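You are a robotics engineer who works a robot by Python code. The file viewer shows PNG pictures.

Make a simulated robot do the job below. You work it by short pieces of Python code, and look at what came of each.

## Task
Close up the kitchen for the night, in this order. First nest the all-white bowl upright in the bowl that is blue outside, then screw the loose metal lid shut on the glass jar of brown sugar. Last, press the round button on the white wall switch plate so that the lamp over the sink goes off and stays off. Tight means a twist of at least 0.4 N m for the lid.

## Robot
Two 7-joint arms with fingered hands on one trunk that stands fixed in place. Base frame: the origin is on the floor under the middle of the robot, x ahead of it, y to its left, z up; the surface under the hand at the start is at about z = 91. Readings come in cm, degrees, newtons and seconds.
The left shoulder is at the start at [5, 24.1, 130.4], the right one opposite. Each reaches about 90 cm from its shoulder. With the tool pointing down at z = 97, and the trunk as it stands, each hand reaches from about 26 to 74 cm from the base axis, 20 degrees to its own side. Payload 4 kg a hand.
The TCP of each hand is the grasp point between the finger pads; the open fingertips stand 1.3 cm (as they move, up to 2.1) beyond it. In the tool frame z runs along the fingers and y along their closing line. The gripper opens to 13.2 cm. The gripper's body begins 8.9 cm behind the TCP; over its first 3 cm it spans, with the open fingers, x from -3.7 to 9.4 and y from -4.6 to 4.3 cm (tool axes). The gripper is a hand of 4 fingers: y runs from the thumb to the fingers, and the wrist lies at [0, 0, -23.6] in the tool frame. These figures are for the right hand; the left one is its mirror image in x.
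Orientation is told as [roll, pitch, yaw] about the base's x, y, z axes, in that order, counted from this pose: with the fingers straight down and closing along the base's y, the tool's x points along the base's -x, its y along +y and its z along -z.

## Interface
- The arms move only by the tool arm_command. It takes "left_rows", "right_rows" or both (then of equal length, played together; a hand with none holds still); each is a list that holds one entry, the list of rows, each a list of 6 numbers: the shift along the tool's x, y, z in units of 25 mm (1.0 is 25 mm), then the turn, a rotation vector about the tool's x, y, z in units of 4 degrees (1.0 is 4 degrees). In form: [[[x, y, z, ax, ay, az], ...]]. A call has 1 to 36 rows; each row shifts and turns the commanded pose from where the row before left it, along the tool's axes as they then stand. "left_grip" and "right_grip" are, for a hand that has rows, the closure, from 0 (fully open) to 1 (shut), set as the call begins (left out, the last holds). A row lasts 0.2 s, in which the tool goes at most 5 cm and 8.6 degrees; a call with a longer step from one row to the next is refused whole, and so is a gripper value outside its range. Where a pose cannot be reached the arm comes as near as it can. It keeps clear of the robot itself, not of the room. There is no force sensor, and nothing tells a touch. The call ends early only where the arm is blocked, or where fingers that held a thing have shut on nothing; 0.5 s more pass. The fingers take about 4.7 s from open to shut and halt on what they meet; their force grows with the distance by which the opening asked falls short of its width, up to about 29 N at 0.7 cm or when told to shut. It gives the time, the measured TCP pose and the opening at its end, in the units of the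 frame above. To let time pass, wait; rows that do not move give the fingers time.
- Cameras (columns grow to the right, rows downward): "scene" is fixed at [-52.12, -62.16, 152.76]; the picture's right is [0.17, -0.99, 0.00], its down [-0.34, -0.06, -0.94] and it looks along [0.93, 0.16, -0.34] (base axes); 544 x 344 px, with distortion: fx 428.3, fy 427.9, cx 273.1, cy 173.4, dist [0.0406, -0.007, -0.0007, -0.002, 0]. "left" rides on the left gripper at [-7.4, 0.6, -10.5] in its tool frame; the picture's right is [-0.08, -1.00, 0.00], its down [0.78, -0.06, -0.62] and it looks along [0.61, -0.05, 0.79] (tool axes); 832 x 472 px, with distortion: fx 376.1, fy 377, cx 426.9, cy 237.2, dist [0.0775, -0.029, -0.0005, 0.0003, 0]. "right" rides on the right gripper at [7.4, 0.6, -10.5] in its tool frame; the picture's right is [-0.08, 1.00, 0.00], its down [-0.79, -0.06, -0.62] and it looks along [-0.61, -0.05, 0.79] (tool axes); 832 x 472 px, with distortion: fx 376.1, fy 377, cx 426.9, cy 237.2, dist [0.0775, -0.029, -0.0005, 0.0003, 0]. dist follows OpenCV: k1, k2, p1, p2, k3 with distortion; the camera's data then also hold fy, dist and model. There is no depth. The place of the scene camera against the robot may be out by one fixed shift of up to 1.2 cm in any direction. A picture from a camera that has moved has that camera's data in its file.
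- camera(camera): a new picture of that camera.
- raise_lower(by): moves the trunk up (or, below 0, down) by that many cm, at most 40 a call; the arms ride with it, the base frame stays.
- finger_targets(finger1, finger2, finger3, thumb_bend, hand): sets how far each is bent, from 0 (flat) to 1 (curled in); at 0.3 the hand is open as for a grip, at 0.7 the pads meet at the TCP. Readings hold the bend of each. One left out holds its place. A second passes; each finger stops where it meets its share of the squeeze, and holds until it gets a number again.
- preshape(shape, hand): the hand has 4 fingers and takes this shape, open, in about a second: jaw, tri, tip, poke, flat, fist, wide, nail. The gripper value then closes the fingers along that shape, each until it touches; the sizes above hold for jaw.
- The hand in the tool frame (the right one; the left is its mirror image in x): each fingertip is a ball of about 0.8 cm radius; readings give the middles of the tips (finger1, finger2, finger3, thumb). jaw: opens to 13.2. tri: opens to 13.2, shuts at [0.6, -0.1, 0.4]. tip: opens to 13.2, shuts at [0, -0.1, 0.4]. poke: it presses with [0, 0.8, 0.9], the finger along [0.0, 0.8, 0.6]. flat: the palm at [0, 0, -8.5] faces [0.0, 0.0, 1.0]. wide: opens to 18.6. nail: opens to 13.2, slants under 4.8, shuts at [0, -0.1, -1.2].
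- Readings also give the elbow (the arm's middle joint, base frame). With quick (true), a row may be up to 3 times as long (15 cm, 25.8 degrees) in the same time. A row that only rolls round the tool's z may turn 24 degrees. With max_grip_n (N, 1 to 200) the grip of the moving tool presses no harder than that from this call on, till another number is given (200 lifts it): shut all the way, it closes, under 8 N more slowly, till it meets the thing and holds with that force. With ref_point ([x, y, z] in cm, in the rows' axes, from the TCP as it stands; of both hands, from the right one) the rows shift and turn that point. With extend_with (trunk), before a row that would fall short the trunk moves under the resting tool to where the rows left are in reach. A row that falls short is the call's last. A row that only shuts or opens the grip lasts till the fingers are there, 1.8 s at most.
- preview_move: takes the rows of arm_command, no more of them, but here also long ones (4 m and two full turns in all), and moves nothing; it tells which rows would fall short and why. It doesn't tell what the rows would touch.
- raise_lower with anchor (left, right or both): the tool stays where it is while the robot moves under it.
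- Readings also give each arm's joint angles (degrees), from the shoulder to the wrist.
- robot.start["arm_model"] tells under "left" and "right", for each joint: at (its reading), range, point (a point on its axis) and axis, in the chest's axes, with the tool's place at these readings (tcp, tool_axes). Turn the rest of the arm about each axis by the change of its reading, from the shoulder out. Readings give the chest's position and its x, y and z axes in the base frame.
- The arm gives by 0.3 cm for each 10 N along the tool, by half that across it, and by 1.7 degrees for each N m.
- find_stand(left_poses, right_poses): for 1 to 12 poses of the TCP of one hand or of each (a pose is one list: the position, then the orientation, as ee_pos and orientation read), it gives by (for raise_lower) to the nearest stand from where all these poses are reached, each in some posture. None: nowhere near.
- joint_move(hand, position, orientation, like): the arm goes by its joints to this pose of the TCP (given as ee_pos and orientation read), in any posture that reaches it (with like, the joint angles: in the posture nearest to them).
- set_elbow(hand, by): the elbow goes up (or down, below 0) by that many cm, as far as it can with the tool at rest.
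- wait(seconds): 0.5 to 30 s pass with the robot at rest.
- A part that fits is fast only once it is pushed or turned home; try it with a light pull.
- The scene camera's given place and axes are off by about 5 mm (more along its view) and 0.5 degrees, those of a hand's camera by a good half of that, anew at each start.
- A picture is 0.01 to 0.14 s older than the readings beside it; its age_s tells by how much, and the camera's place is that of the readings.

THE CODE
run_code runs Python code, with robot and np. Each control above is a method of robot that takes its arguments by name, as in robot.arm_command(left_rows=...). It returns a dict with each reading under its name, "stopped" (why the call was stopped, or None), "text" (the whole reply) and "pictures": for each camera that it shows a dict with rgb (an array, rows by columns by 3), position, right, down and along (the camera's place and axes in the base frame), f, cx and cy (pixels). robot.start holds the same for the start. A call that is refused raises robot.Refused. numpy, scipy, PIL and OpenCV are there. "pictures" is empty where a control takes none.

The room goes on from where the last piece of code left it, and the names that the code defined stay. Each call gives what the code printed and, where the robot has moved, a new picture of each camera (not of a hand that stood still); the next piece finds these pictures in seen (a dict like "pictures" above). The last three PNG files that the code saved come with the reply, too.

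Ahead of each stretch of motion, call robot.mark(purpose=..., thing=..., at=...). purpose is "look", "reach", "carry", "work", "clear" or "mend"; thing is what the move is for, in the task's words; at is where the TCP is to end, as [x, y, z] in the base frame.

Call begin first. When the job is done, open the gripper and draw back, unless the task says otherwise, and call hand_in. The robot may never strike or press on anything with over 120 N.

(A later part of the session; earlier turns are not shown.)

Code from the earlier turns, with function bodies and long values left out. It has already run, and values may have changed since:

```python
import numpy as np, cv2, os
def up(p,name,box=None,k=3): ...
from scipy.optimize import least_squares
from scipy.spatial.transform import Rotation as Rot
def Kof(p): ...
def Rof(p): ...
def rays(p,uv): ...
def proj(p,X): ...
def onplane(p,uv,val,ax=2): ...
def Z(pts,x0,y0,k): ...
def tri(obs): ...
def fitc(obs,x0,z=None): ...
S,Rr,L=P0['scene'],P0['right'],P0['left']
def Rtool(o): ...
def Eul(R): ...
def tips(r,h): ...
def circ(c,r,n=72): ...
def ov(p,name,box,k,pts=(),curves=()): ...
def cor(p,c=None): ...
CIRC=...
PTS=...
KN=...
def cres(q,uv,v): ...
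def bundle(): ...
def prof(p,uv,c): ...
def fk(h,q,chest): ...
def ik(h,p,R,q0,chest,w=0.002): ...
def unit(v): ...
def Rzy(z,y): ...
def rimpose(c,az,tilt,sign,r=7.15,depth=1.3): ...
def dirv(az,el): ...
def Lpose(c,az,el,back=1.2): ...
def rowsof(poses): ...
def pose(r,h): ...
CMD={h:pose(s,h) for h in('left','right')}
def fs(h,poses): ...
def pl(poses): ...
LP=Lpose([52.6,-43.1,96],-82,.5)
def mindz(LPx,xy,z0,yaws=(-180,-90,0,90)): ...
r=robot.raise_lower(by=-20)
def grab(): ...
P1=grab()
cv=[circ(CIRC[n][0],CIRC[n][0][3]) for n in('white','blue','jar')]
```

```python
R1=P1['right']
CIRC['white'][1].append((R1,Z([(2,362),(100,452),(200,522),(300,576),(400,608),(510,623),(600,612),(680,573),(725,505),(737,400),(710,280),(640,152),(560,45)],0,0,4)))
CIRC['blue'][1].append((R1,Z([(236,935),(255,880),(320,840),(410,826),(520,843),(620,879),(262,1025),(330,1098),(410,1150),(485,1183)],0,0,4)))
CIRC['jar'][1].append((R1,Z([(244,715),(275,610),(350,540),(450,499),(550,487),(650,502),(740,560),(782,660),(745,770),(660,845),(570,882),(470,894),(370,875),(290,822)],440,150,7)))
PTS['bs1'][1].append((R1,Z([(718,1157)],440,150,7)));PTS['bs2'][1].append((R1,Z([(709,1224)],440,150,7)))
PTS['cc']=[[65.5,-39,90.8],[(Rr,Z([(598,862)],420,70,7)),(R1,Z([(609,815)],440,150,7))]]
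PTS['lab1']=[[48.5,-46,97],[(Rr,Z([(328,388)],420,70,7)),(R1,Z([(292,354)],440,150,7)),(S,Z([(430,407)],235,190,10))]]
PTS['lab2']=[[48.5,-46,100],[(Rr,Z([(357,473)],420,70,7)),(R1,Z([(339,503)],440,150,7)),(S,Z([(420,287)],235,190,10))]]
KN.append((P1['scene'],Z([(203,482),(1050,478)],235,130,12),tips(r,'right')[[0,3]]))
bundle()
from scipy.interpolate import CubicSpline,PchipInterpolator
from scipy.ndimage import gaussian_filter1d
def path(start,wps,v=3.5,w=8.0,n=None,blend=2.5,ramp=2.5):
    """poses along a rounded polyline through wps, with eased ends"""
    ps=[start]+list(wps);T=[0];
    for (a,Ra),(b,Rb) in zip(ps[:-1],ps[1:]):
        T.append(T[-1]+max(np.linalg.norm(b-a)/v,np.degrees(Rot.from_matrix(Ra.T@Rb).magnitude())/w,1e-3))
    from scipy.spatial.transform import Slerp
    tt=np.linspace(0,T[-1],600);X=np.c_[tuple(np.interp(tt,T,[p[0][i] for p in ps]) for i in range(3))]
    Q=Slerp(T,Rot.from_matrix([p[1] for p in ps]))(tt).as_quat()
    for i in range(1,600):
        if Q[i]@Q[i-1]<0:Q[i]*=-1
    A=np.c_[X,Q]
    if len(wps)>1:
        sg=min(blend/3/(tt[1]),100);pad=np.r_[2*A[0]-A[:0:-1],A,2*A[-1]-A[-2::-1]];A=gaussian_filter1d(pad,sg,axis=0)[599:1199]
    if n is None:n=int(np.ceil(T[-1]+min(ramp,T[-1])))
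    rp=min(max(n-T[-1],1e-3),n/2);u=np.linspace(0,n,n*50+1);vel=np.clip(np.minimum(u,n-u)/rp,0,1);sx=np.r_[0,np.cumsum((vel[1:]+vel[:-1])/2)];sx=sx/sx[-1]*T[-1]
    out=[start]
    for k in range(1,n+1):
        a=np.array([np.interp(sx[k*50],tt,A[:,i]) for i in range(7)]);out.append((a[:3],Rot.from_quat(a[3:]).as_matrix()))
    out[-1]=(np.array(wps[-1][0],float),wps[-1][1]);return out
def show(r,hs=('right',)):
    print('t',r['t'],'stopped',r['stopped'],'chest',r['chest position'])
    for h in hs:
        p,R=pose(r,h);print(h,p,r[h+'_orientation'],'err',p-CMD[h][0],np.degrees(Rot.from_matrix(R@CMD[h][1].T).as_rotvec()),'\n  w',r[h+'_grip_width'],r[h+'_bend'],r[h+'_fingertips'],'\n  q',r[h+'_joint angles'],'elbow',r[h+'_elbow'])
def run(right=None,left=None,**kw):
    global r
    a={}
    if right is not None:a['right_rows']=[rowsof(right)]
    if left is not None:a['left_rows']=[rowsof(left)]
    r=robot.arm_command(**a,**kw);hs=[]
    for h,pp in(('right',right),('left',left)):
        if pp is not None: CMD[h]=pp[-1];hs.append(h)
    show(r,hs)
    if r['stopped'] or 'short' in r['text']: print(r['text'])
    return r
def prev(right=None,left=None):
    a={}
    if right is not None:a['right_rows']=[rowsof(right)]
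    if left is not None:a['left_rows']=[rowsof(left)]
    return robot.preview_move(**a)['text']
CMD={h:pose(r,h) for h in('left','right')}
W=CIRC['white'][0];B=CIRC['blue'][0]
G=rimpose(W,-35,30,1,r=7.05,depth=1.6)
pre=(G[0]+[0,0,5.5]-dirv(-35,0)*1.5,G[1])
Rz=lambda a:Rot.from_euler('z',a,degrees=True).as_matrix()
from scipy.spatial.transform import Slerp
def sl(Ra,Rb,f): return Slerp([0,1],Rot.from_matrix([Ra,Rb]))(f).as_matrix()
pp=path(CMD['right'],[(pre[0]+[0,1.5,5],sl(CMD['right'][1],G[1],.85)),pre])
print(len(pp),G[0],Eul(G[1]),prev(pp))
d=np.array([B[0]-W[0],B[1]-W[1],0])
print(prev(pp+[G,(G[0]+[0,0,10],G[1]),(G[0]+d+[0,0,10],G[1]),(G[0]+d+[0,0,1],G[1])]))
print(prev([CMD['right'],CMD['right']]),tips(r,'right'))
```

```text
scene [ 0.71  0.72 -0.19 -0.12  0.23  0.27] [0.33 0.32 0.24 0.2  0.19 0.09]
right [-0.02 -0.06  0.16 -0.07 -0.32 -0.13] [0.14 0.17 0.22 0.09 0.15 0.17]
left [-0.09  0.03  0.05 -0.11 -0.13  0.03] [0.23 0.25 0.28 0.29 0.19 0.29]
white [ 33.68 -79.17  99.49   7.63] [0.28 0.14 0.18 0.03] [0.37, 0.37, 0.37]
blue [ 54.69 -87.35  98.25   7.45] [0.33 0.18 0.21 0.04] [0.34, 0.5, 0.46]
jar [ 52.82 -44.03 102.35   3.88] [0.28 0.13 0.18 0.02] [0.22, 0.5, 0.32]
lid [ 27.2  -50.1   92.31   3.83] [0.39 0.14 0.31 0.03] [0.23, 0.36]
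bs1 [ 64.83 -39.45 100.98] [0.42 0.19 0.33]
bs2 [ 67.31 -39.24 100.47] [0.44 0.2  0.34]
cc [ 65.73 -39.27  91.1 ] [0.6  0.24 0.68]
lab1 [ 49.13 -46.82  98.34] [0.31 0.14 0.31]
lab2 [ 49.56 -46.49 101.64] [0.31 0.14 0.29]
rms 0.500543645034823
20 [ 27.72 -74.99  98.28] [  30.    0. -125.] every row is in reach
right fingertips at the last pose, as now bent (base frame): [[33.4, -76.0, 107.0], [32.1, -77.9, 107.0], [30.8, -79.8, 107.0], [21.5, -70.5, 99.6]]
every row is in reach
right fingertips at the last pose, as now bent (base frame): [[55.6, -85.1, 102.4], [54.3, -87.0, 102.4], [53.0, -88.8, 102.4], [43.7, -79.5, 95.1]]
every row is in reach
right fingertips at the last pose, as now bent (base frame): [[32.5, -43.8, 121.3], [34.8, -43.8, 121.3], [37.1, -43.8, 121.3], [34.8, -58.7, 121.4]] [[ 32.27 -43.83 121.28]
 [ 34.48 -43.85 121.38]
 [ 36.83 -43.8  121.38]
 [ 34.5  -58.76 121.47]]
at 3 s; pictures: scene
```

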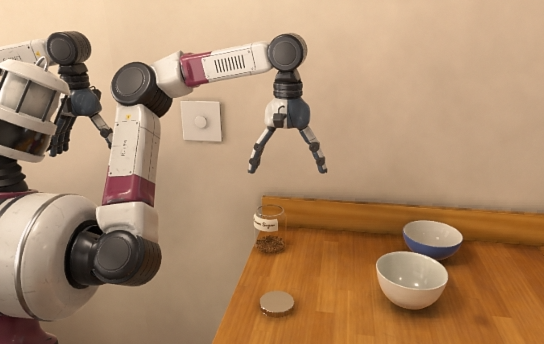

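```python
import re,json
def sync(h):
    def tp(row):
        t=robot.preview_move(**{h+'_rows':[[row]]})['text']
        return np.array(json.loads(re.search(h+r' fingertips at the last pose.*?: (\[\[.*?\]\])',t).group(1)))
    A=[];M=[]
    for i in range(3):
        e=[0.]*6;e[i]=20.;a=tp(e);e[i]=-20.;b=tp(e);A.append((a-b).mean(0)/100);M.append((a+b).mean(0)/2)
    U,_,Vt=np.linalg.svd(np.array(A).T);R=U@Vt
    p=np.mean(M,0)-R@np.mean(r[h+'_fingertips'],0)
    print('sync',h,p,Eul(R),'was',CMD[h][0],Eul(CMD[h][1]));CMD[h]=(p,R)
sync('right');sync('left')
pp=path(CMD['right'],[(pre[0]+[0,1.5,5],sl(CMD['right'][1],G[1],.85)),pre])
robot.mark(purpose='reach',thing='all-white bowl',at=[float(x) for x in G[0]])
run(pp,right_grip=0.64);
```

```text
sync right [ 34.81 -51.19 121.77] [0. 0. 0.] was [ 34.54 -51.22 121.83] [-0.1 -0.1  0.1]
sync left [ 38.89  -1.89 121.67] [-0.03 -0.02  0.  ] was [ 38.7   -1.97 121.77] [-0.1 -0.1  0.1]
t 7.3 stopped None chest [10.93, 0.06, 110.4]
right [ 26.43 -74.19 103.69] [30.1, 0.1, -124.8] err [-0.06 -0.06 -0.09] [ 0.02 -0.14  0.2 ] 
  w 4.76 [0.56, 0.56, 0.56, 0.56] [[2.25, 3.17, 0.5], [0.06, 3.24, 0.49], [-2.26, 3.15, 0.51], [0.0, -3.32, 0.28]] 
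  q [148.0, 25.9, -104.1, 103.3, -93.8, 81.5, 79.3] elbow [34.85, -42.02, 129.43]
at 7 s; pictures: scene, right
```

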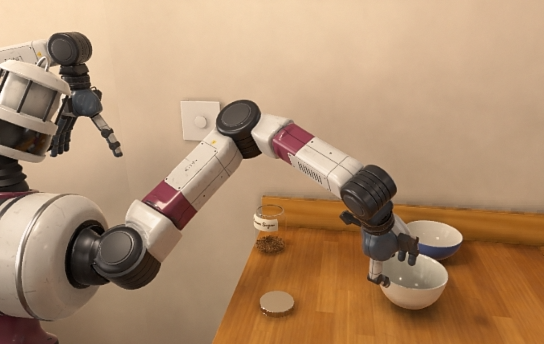

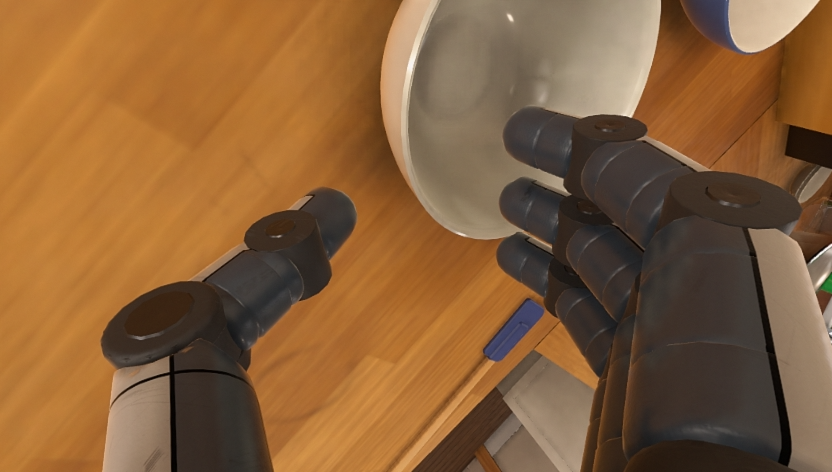

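```python
P2=grab();r2=r
cv=[circ(CIRC[n][0],CIRC[n][0][3],144) for n in('white','blue')]
ov(cor(P2['right']),'a.png',(360,0,832,260),3,tips(r,'right'),curves=cv)
```

```text
at 7 s; pictures: a.png
```

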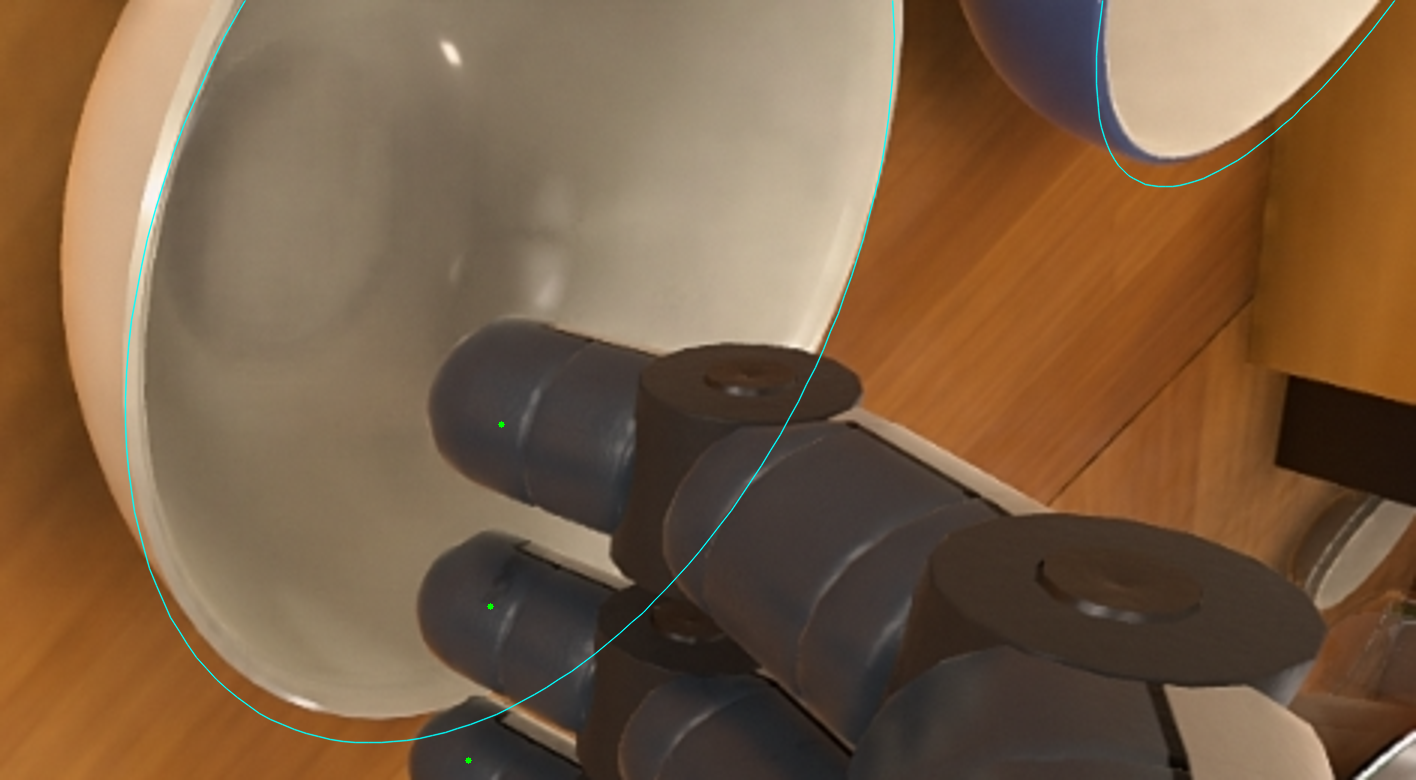

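```python
R2=P2['right']
CIRC['white'][1].append((R2,Z([(212,3),(172,100),(140,200),(124,300),(122,420),(138,530),(185,620),(260,687),(320,711),(380,718),(440,710),(812,350),(855,255),(885,155),(902,40)],360,0,3)))
CIRC['blue'][1].append((R2,Z([(1103,10),(1102,70),(1118,135),(1165,162),(1230,143),(1300,90),(1378,5)],360,0,3)))
bundle()
cv=[circ(CIRC[n][0],CIRC[n][0][3],144) for n in('white','blue')]
ov(cor(P2['right']),'a.png',(260,0,832,300),2.6,tips(r,'right'),curves=cv)
```

```text
scene [ 0.94  0.57  0.02 -0.21  0.06  0.3 ] [0.3  0.29 0.18 0.17 0.17 0.07]
right [ 0.1   0.01  0.41 -0.1  -0.2  -0.3 ] [0.05 0.09 0.12 0.09 0.11 0.14]
left [-0.09  0.03  0.05 -0.11 -0.15  0.02] [0.23 0.25 0.28 0.29 0.18 0.29]
white [ 34.03 -79.06  99.35   7.64] [0.06 0.09 0.15 0.03] [0.37, 0.37, 0.36, 0.64]
blue [ 55.14 -87.26  98.01   7.47] [0.13 0.15 0.17 0.04] [0.34, 0.53, 0.53, 0.23]
jar [ 53.04 -43.84 102.21   3.88] [0.14 0.08 0.17 0.02] [0.23, 0.5, 0.32]
lid [ 27.22 -50.03  92.36   3.82] [0.38 0.12 0.31 0.03] [0.21, 0.36]
bs1 [ 65.04 -39.22 100.84] [0.35 0.15 0.32]
bs2 [ 67.53 -39.   100.33] [0.38 0.16 0.33]
cc [ 65.97 -39.03  90.93] [0.55 0.21 0.67]
lab1 [ 49.36 -46.65  98.2 ] [0.2  0.09 0.3 ]
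lab2 [ 49.79 -46.32 101.5 ] [0.2  0.09 0.28]
rms 0.5519539010588188
at 7 s; pictures: a.png
```

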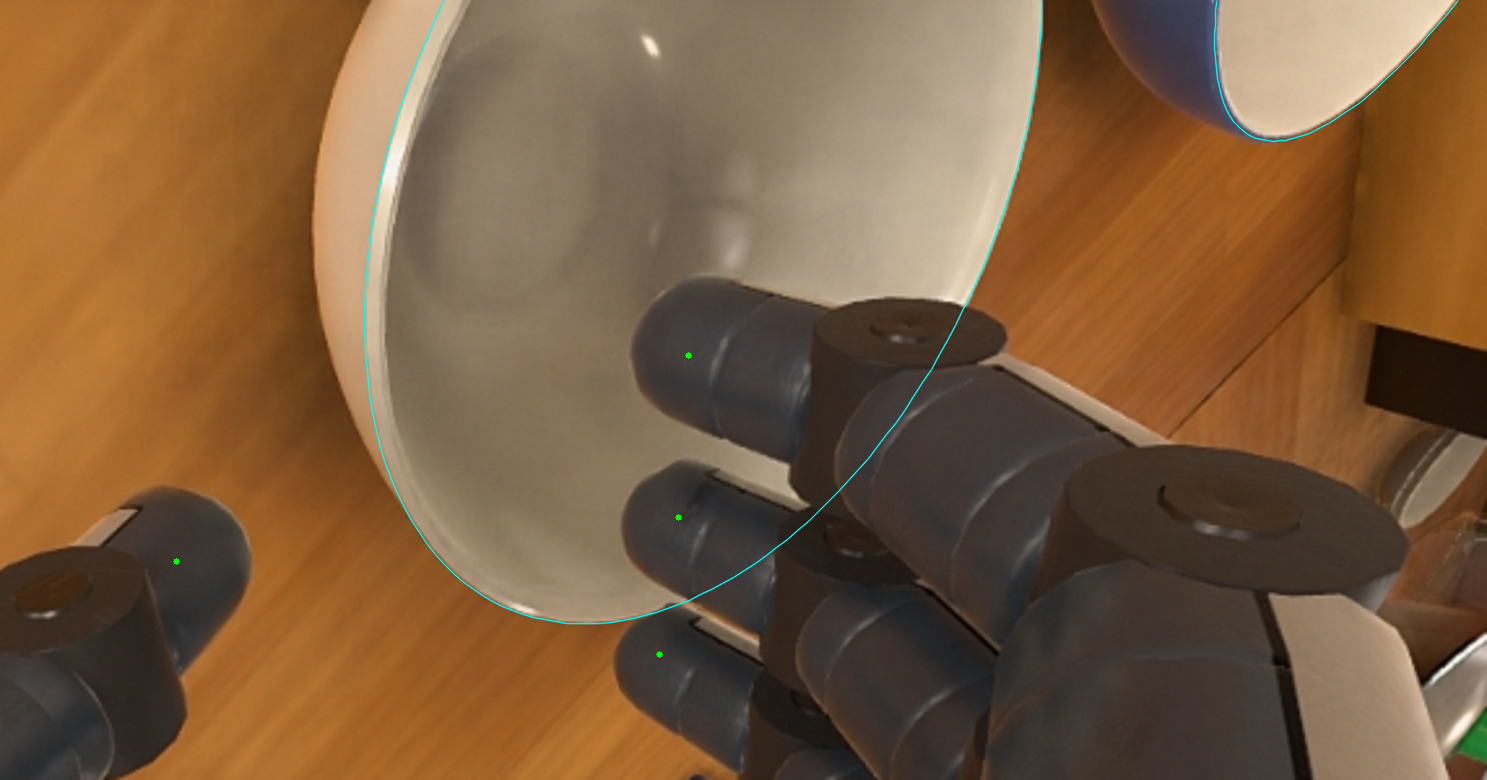

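```python
W=CIRC['white'][0].copy();B=CIRC['blue'][0].copy()
G=rimpose(W,-35,30,1,r=6.92,depth=1.65)
robot.mark(purpose='reach',thing='all-white bowl',at=[float(x) for x in G[0]])
run(path(CMD['right'],[G],v=1.6,ramp=2),right_grip=0.74)
run([G,G],right_grip=1.0);
```

```text
t 8.8 stopped None chest [10.93, 0.07, 110.4]
right [ 28.13 -74.97  98.08] [30.1, 0.1, -124.8] err [-0.04 -0.01 -0.01] [ 0.02 -0.14  0.2 ] 
  w 3.37 [0.6, 0.6, 0.6, 0.6] [[2.27, 2.47, 0.48], [-0.03, 2.57, 0.46], [-2.31, 2.47, 0.5], [0.03, -2.63, 0.39]] 
  q [144.3, 28.1, -96.1, 104.6, -88.1, 76.2, 76.5] elbow [35.7, -42.93, 127.54]
t 11.1 stopped None chest [10.93, 0.07, 110.4]
right [ 28.14 -74.97  98.05] [29.9, -0.1, -124.8] err [-0.03 -0.01 -0.04] [-0.02  0.14  0.2 ] 
  w 0.33 [0.68, 0.71, 0.68, 0.7] [[2.37, 1.12, 0.54], [0.0, 0.7, 0.49], [-2.31, 1.08, 0.53], [-0.03, -0.86, 0.26]] 
  q [144.2, 28.1, -96.1, 104.5, -88.2, 76.2, 76.5] elbow [35.83, -42.99, 127.12]
at 11 s; pictures: scene, right
```

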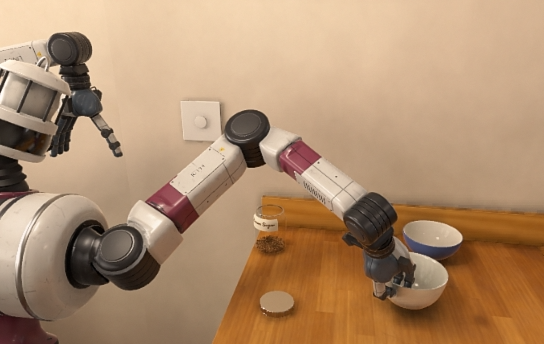

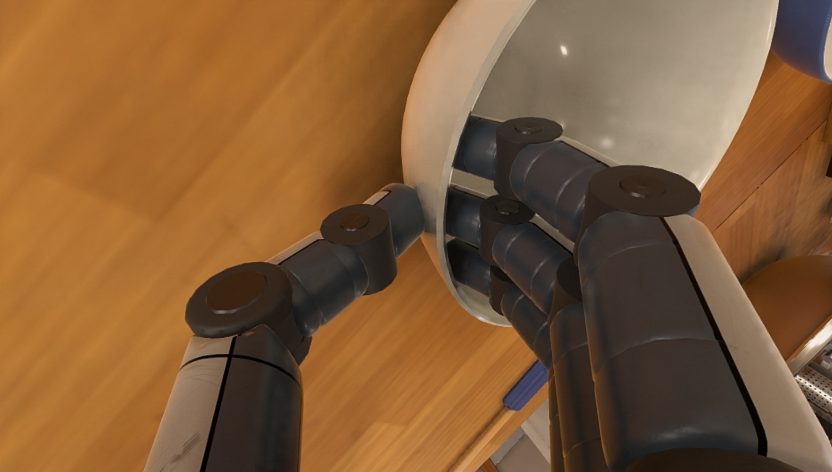

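```python
P3=grab();r3=r
d=np.array([B[0]-W[0],B[1]-W[1],0])
robot.mark(purpose='carry',thing='all-white bowl',at=[float(x) for x in G[0]+d+[0,0,1.5]])
run(path(G,[(G[0]+[0,0,6],G[1]),(G[0]+d*.2+[0,0,10],G[1])],v=1.6,ramp=3))
```

```text
t 13.8 stopped None chest [10.94, 0.04, 110.4]
right [ 32.44 -76.6  108.01] [30.0, 0.1, -124.9] err [ 0.04 -0.   -0.08] [ 0.08 -0.06  0.1 ] 
  w 0.34 [0.67, 0.7, 0.68, 0.7] [[2.34, 1.22, 0.67], [0.0, 0.7, 0.49], [-2.31, 1.08, 0.53], [0.06, -0.74, 0.19]] 
  q [146.7, 24.1, -103.9, 91.7, -95.0, 83.0, 93.0] elbow [35.54, -40.95, 129.25]
at 14 s; pictures: scene, right
```

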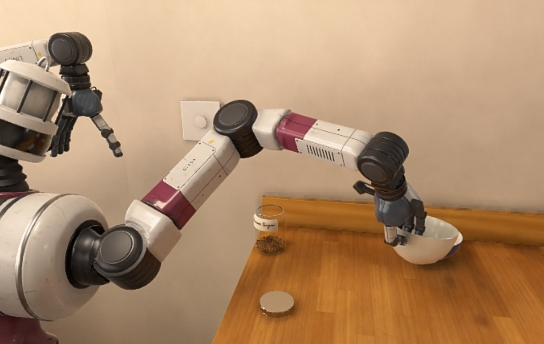

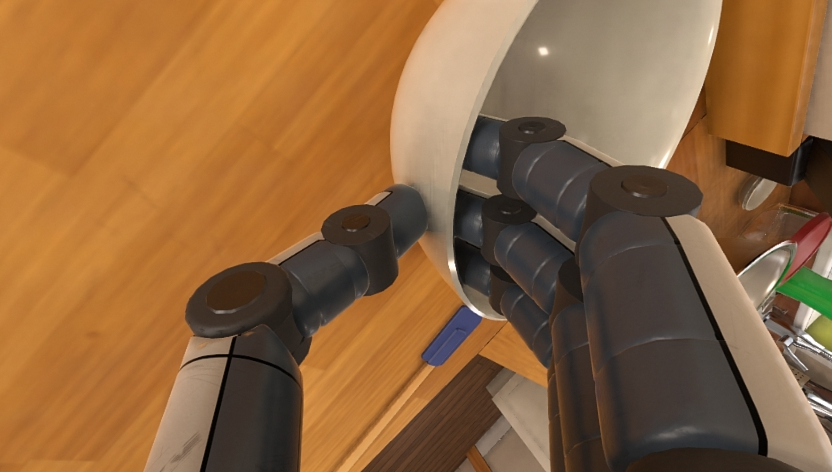

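```python
P4=grab();r4=r
up(P4['right'],'a.png',(380,0,740,330),3.5)
up(P4['scene'],'b.png',(375,195,475,275),10)
```

```text
at 14 s; pictures: a.png, b.png
```

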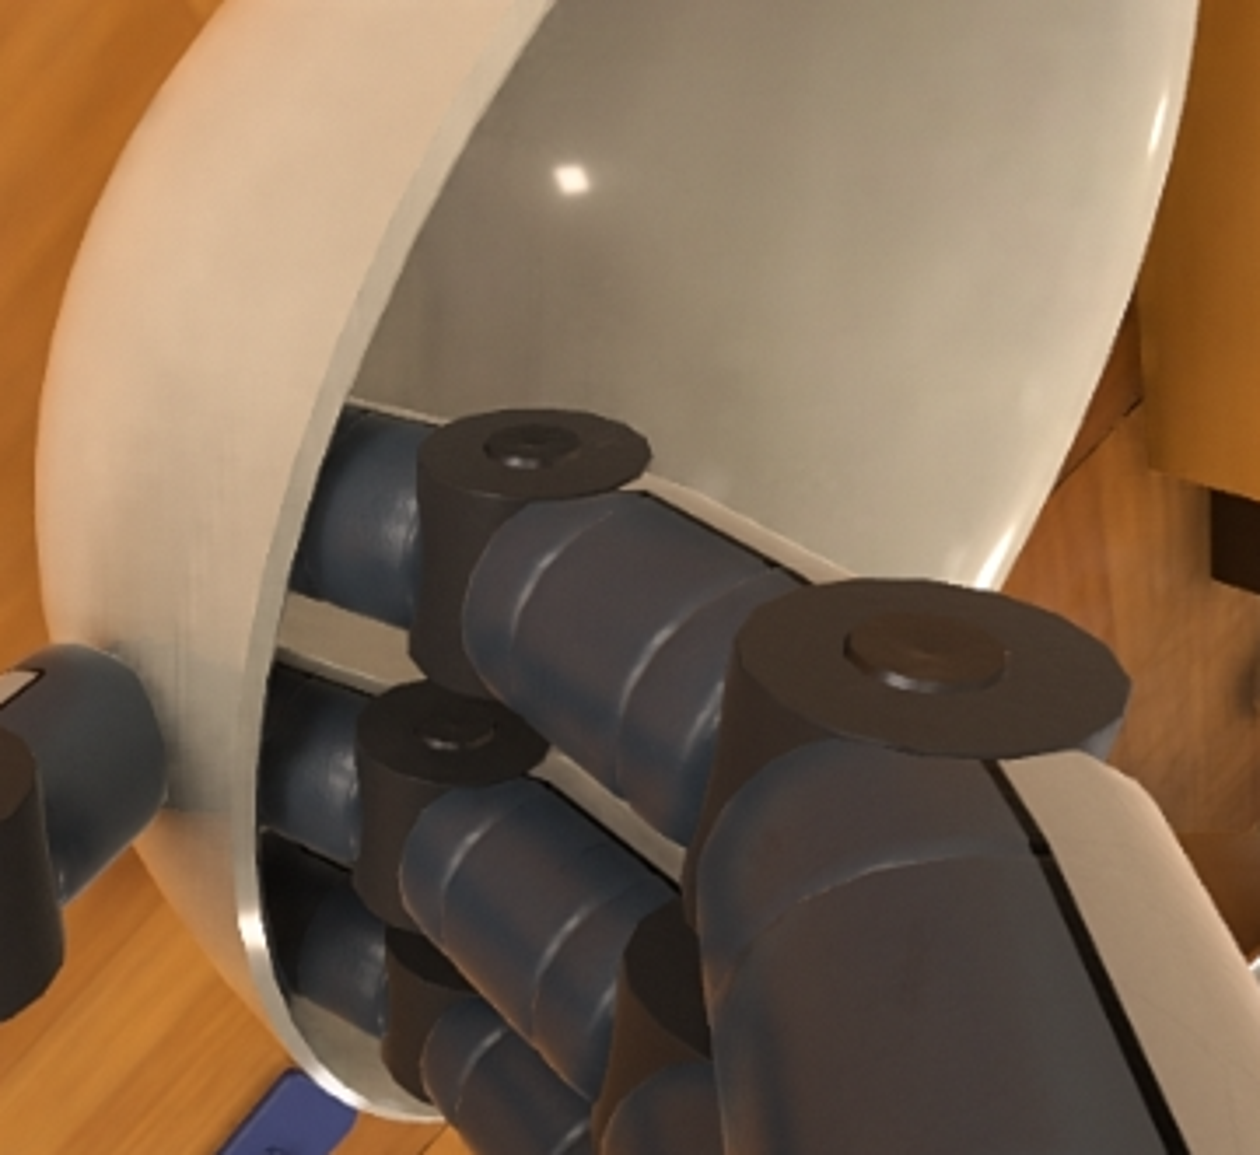

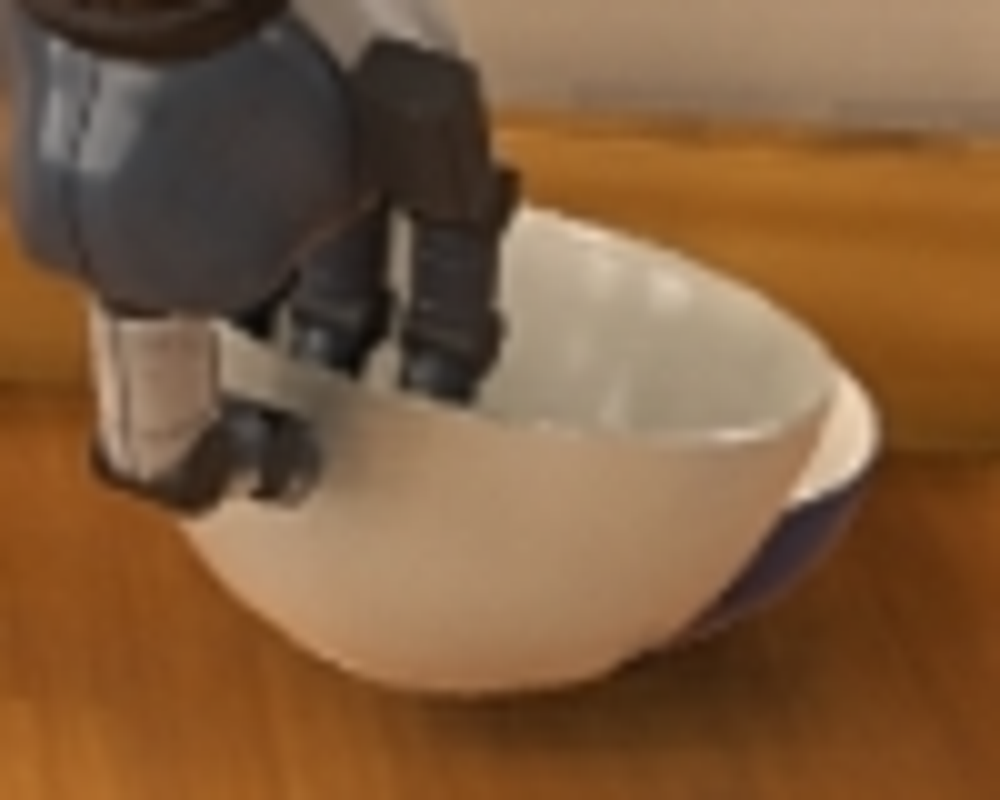

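```python
def circ3(c,n,rad,N=720):
    n=unit(n);a=unit(np.cross(n,[0,1,0]));b=np.cross(n,a);t=np.linspace(0,2*np.pi,N)[:,None]
    return c+rad*(a*np.cos(t)+b*np.sin(t))
def dpoly(U,uv):
    a=U[:-1];e=U[1:]-a;out=[]
    for q in uv:
        t=np.clip(((q-a)*e).sum(1)/((e*e).sum(1)+1e-12),0,1);D=q-(a+e*t[:,None]);i=np.argmin((D*D).sum(1))
        out.append(np.linalg.norm(D[i])*np.sign(D[i,0]*e[i,1]-D[i,1]*e[i,0]))
    return np.array(out)
def nproj(p,X):
    X=(X-p['position'])@Rof(p);return X[:,:2]/np.maximum(X[:,2:],.5)*p['f']
def fit3(obs,c0,rad):
    ob=[(cor(p),nproj(cor(p),cor(p)['position']+10*rays(cor(p),uv))) for p,uv in obs]
    def res(v):
        C=circ3(v[:3],[v[3],v[4],1],rad);return np.concatenate([dpoly(nproj(p,C),uv) for p,uv in ob])
    o=least_squares(res,np.r_[c0,0,0],x_scale=[1,1,1,.1,.1]);return o.x[:3],unit([o.x[3],o.x[4],1]),np.sqrt(np.mean(o.fun**2))
oR=(P4['right'],Z([(518,3),(425,160),(355,305),(295,470),(250,640),(236,800),(242,950),(285,1050),(345,1103),(420,1122),(1000,585),(1060,475),(1120,330),(1165,180),(1198,10)],380,0,3.5))
oS=(P4['scene'],Z([(530,207),(620,230),(720,272),(800,330),(838,390),(800,430),(720,445),(600,440),(480,418)],375,195,10))
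c0=W[:3]+d*.2+[0,0,9]
for ob in([oR],[oR,oS]):
    c,n,e=fit3(ob,c0,W[3]);print(c,n,e,np.degrees(np.arccos(n[2])),np.degrees(np.arctan2(n[1],n[0])))
print('tip depths',(tips(r,'right')-c)@n)
```

```text
[ 38.31 -80.98 108.42] [ 0.11 -0.09  0.99] 0.4749943262067962 8.098866723302601 -39.80989724316836
[ 38.3  -81.01 108.4 ] [ 0.11 -0.09  0.99] 0.47613928070446465 8.004515038400223 -40.12588826042446
tip depths [-1.21 -1.36 -1.14 -2.01]
at 14 s; pictures: none, as the robot has not moved
```

```python
pm,Rm=pose(r,'right');c_t=Rm.T@(c-pm);n_t=Rm.T@n
def align(a,b):
    ax=np.cross(a,b);return Rot.from_rotvec(unit(ax)*np.arctan2(np.linalg.norm(ax),a@b)).as_matrix()
Rb=align(n,np.array([0,0,1.]))@Rm
def bowlat(z): return np.array([B[0],B[1],z])-Rb@c_t,Rb
pp=path(CMD['right'],[(bowlat(109.5)[0]-unit(d)*1.0,Rb),bowlat(106),bowlat(102.6)],v=1.8,ramp=3,blend=3.5)
print(len(pp),prev(pp))
robot.mark(purpose='carry',thing='all-white bowl',at=[float(x) for x in bowlat(100.6)[0]])
run(pp)
P5=grab() 
```

```text
18 every row is in reach
right fingertips at the last pose, as now bent (base frame): [[51.7, -81.8, 101.4], [50.1, -83.4, 101.2], [49.0, -85.5, 101.5], [48.9, -82.7, 100.6]]
t 17.6 stopped None chest [10.94, 0.04, 110.4]
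right [ 49.46 -82.9  101.23] [38.0, -0.8, -125.0] err [0.08 0.02 0.04] [-0.16  0.08 -0.06] 
  w 0.32 [0.68, 0.71, 0.68, 0.7] [[2.28, 1.15, 0.5], [0.0, 0.7, 0.49], [-2.31, 1.08, 0.53], [0.02, -0.84, 0.31]] 
  q [133.6, 27.6, -86.8, 72.2, -80.7, 67.3, 107.7] elbow [39.1, -42.86, 122.33]
at 18 s; pictures: scene, right
```

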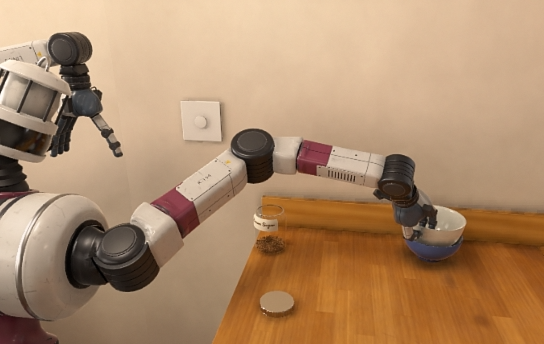

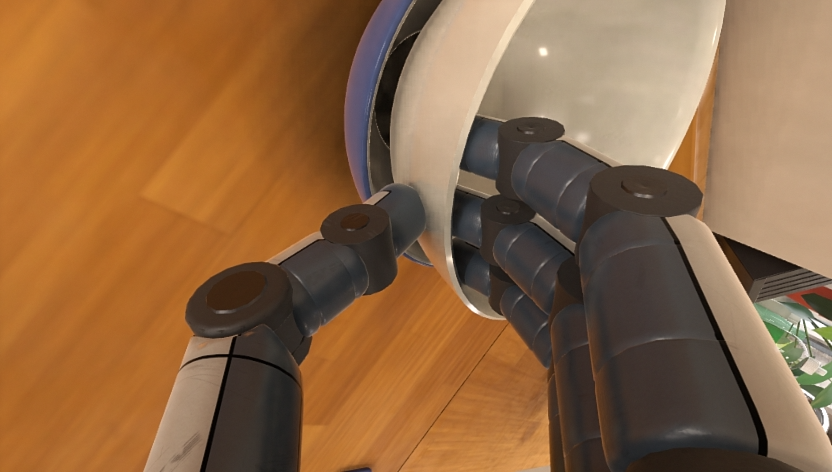

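```python
P5=grab();pm,Rm=pose(r,'right')
cv=[circ(B,B[3],144),circ3(pm+Rm@c_t,Rm@n_t,W[3],144)]
ov(cor(P5['right']),'a.png',(300,0,760,340),3,tips(r,'right'),curves=cv)
ov(cor(P5['scene']),'b.png',(385,190,485,275),10,tips(r,'right'),curves=cv)
t=tips(r,'right');print(t,np.hypot(*(t[:,:2]-B[:2]).T))
```

```text
[[ 51.76 -81.73 101.51]
 [ 50.16 -83.39 101.27]
 [ 49.1  -85.46 101.51]
 [ 49.08 -82.62 100.47]] [6.48 6.31 6.3  7.63]
at 18 s; pictures: a.png, b.png
```

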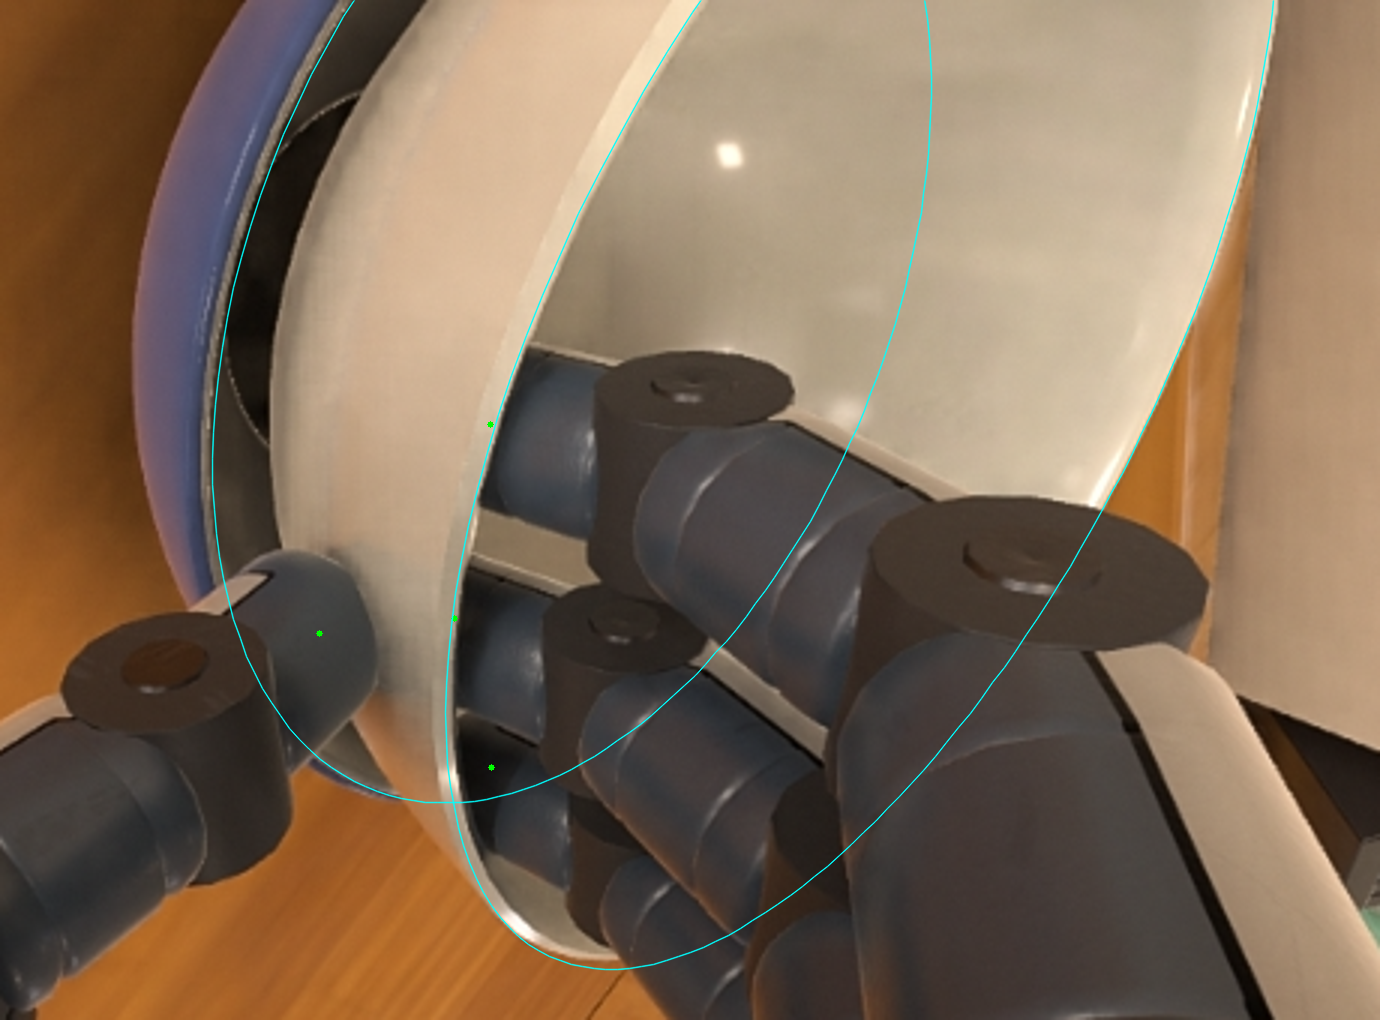

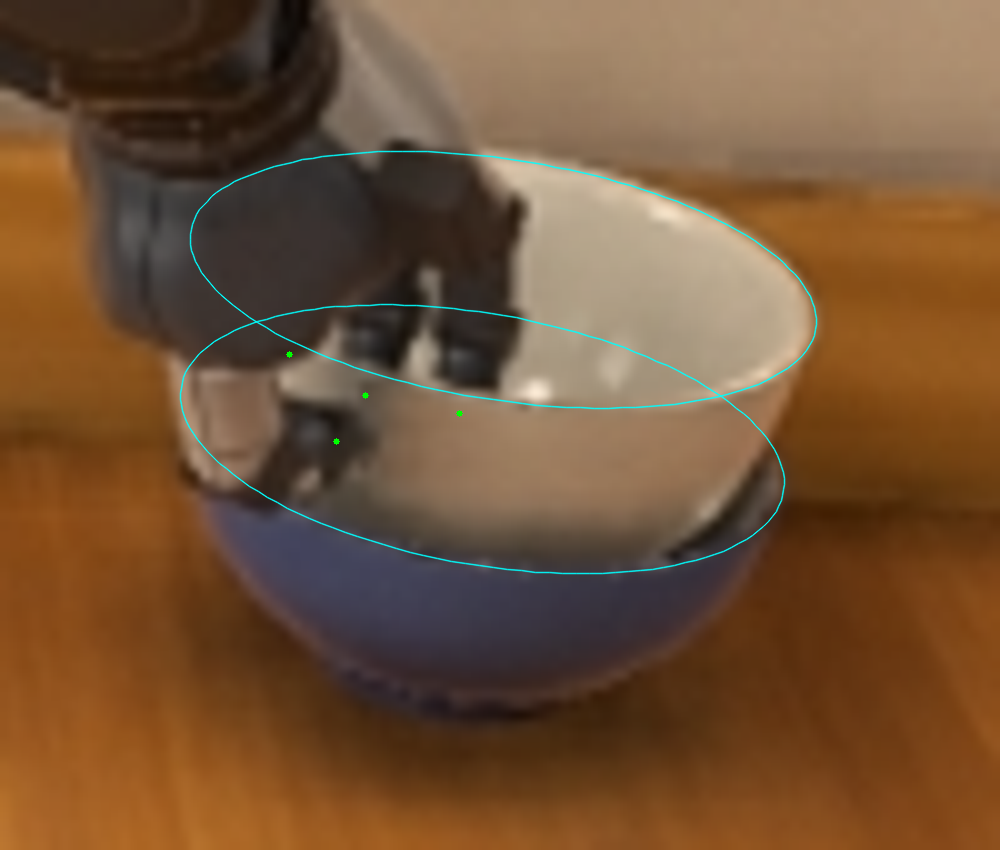

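```python
u=dirv(-35,0);p0,Ra=CMD['right'];th=p0+Ra@np.array([0,-.85,.3])
Q=Rot.from_rotvec(np.radians(3.5)*np.cross([0,0,1],u)).as_matrix()
PL=(th+Q@(p0-th)+[0,0,-1.4]-u*.1,Q@Ra);print(Eul(PL[1]))
run(path(CMD['right'],[PL],n=5,v=.5));
```

```text
[  34.47   -0.62 -124.9 ]
t 19.0 stopped None chest [10.93, 0.04, 110.4]
right [ 49.2  -82.87  99.68] [34.6, -0.7, -125.0] err [-0.13  0.02 -0.08] [-0.14 -0.06 -0.1 ] 
  w 0.32 [0.68, 0.71, 0.68, 0.7] [[2.28, 1.14, 0.49], [0.0, 0.7, 0.49], [-2.31, 1.08, 0.53], [0.02, -0.84, 0.31]] 
  q [131.8, 28.7, -86.7, 69.4, -83.2, 68.3, 110.8] elbow [39.1, -43.35, 121.44]
at 19 s; pictures: scene, right
```

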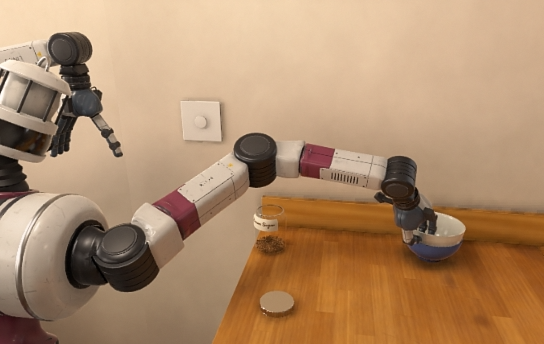

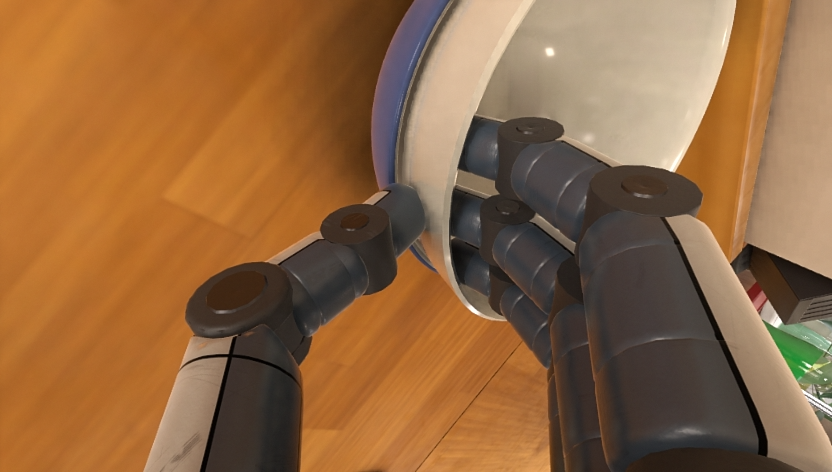

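```python
p0,Ra=CMD['right']
offs=[(0,0.05),(0,.2),(.1,.45),(.25,.75),(.45,1.2),(.6,2.0),(.75,3.2),(1.1,4.8),(1.8,6.4),(2.8,7.8),(3.6,8.6)]
pp=[CMD['right']]+[(p0-u*a+[0,0,b],Ra) for a,b in offs]
robot.mark(purpose='clear',thing='all-white bowl',at=[float(x) for x in pp[-1][0]])
run(pp,right_grip=0.66);
```

```text
t 22.7 stopped None chest [10.93, 0.07, 110.4]
right [ 46.47 -80.81 108.36] [34.6, -0.7, -125.1] err [ 0.09  0.02 -0.  ] [-0.14 -0.06 -0.2 ] 
  w 4.48 [0.57, 0.57, 0.56, 0.56] [[2.35, 3.07, 0.54], [0.06, 3.08, 0.54], [-2.35, 3.04, 0.5], [0.04, -3.13, 0.44]] 
  q [139.8, 24.9, -95.6, 72.4, -88.6, 75.7, 112.0] elbow [37.88, -41.01, 125.85]
at 23 s; pictures: scene, right
```

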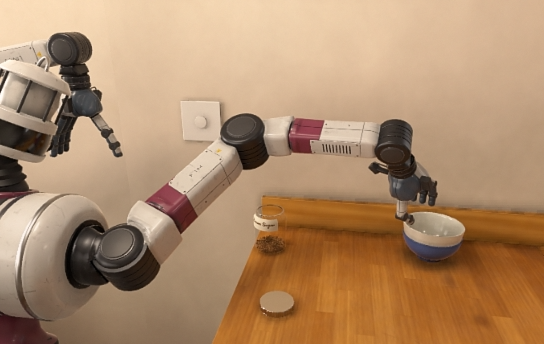

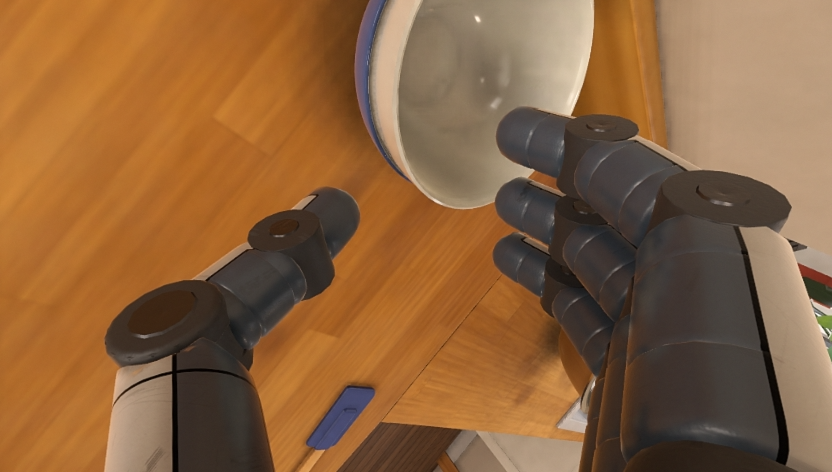

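```python
P6=grab()
cv=[circ(B,B[3],144),circ([B[0],B[1],100.6],W[3],144)]
ov(cor(P6['right']),'a.png',(330,0,630,230),4,curves=cv)
ov(cor(P6['scene']),'b.png',(385,190,485,275),10,curves=cv)
J=CIRC['jar'][0].copy();print(J)
for el in(-8,-3,1):
  for az in(-76,-82,-88):
    H=Lpose([J[0],J[1],96.4],az,el,back=0.5)
    preH=(H[0]-H[1][:,2]*10,H[1])
    pp=path(CMD['left'],[preH])
    n0=len(pp)-1
    pp+= [(H[0]-H[1][:,2]*b,H[1]) for b in(7,5,4,3,2.5,2,1.5,1,.5,0)]
    print(el,az,n0,prev(left=pp).split('\n')[0])
```

```text
[ 53.04 -43.84 102.21   3.88]
-8 -76 16 left hand would fall short: row 23, 24, 25, 26 (row 23: the arm would meet the robot's body; short by 0.5 cm and 0.0 degrees; no clear posture reaches the last pose from here; with extend_with the robot looks for a place from which the rows are in reach)
-8 -82 17 left hand would fall short: row 25, 26, 27 (row 25: the arm would meet the robot's body; short by 0.5 cm and 0.0 degrees; no clear posture reaches the last pose from here; with extend_with the robot looks for a place from which the rows are in reach)
-8 -88 17 left hand would fall short: row 24, 25, 26, 27 (row 24: the arm would meet the robot's body; short by 0.5 cm and 0.0 degrees; no clear posture reaches the last pose from here; with extend_with the robot looks for a place from which the rows are in reach)
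-3 -76 17 left hand would fall short: row 25, 26, 27 (row 25: the arm would meet the robot's body; short by 0.5 cm and 0.0 degrees; no clear posture reaches the last pose from here; with extend_with the robot looks for a place from which the rows are in reach)
-3 -82 17 left hand would fall short: row 25, 26, 27 (row 25: the arm would meet the robot's body; short by 0.5 cm and 0.0 degrees; no clear posture reaches the last pose from here; with extend_with the robot looks for a place from which the rows are in reach)
-3 -88 18 left hand would fall short: row 25, 26, 27, 28 (row 25: the arm would meet the robot's body; short by 0.4 cm and 0.0 degrees; no clear posture reaches the last pose from here; with extend_with the robot looks for a place from which the rows are in reach)
1 -76 17 left hand would fall short: row 25, 26, 27 (row 25: the arm would meet the robot's body; short by 0.5 cm and 0.0 degrees; no clear posture reaches the last pose from here; with extend_with the robot looks for a place from which the rows are in reach)
1 -82 18 left hand would fall short: row 26, 27, 28 (row 26: the arm would meet the robot's body; short by 0.5 cm and 0.0 degrees; no clear posture reaches the last pose from here; with extend_with the robot looks for a place from which the rows are in reach)
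1 -88 18 left hand would fall short: row 25, 26, 27, 28 (row 25: the arm would meet the robot's body; short by 0.5 cm and 0.0 degrees; no clear posture reaches the last pose from here; with extend_with the robot looks for a place from which the rows are in reach)
at 23 s; pictures: scene, a.png, b.png
```

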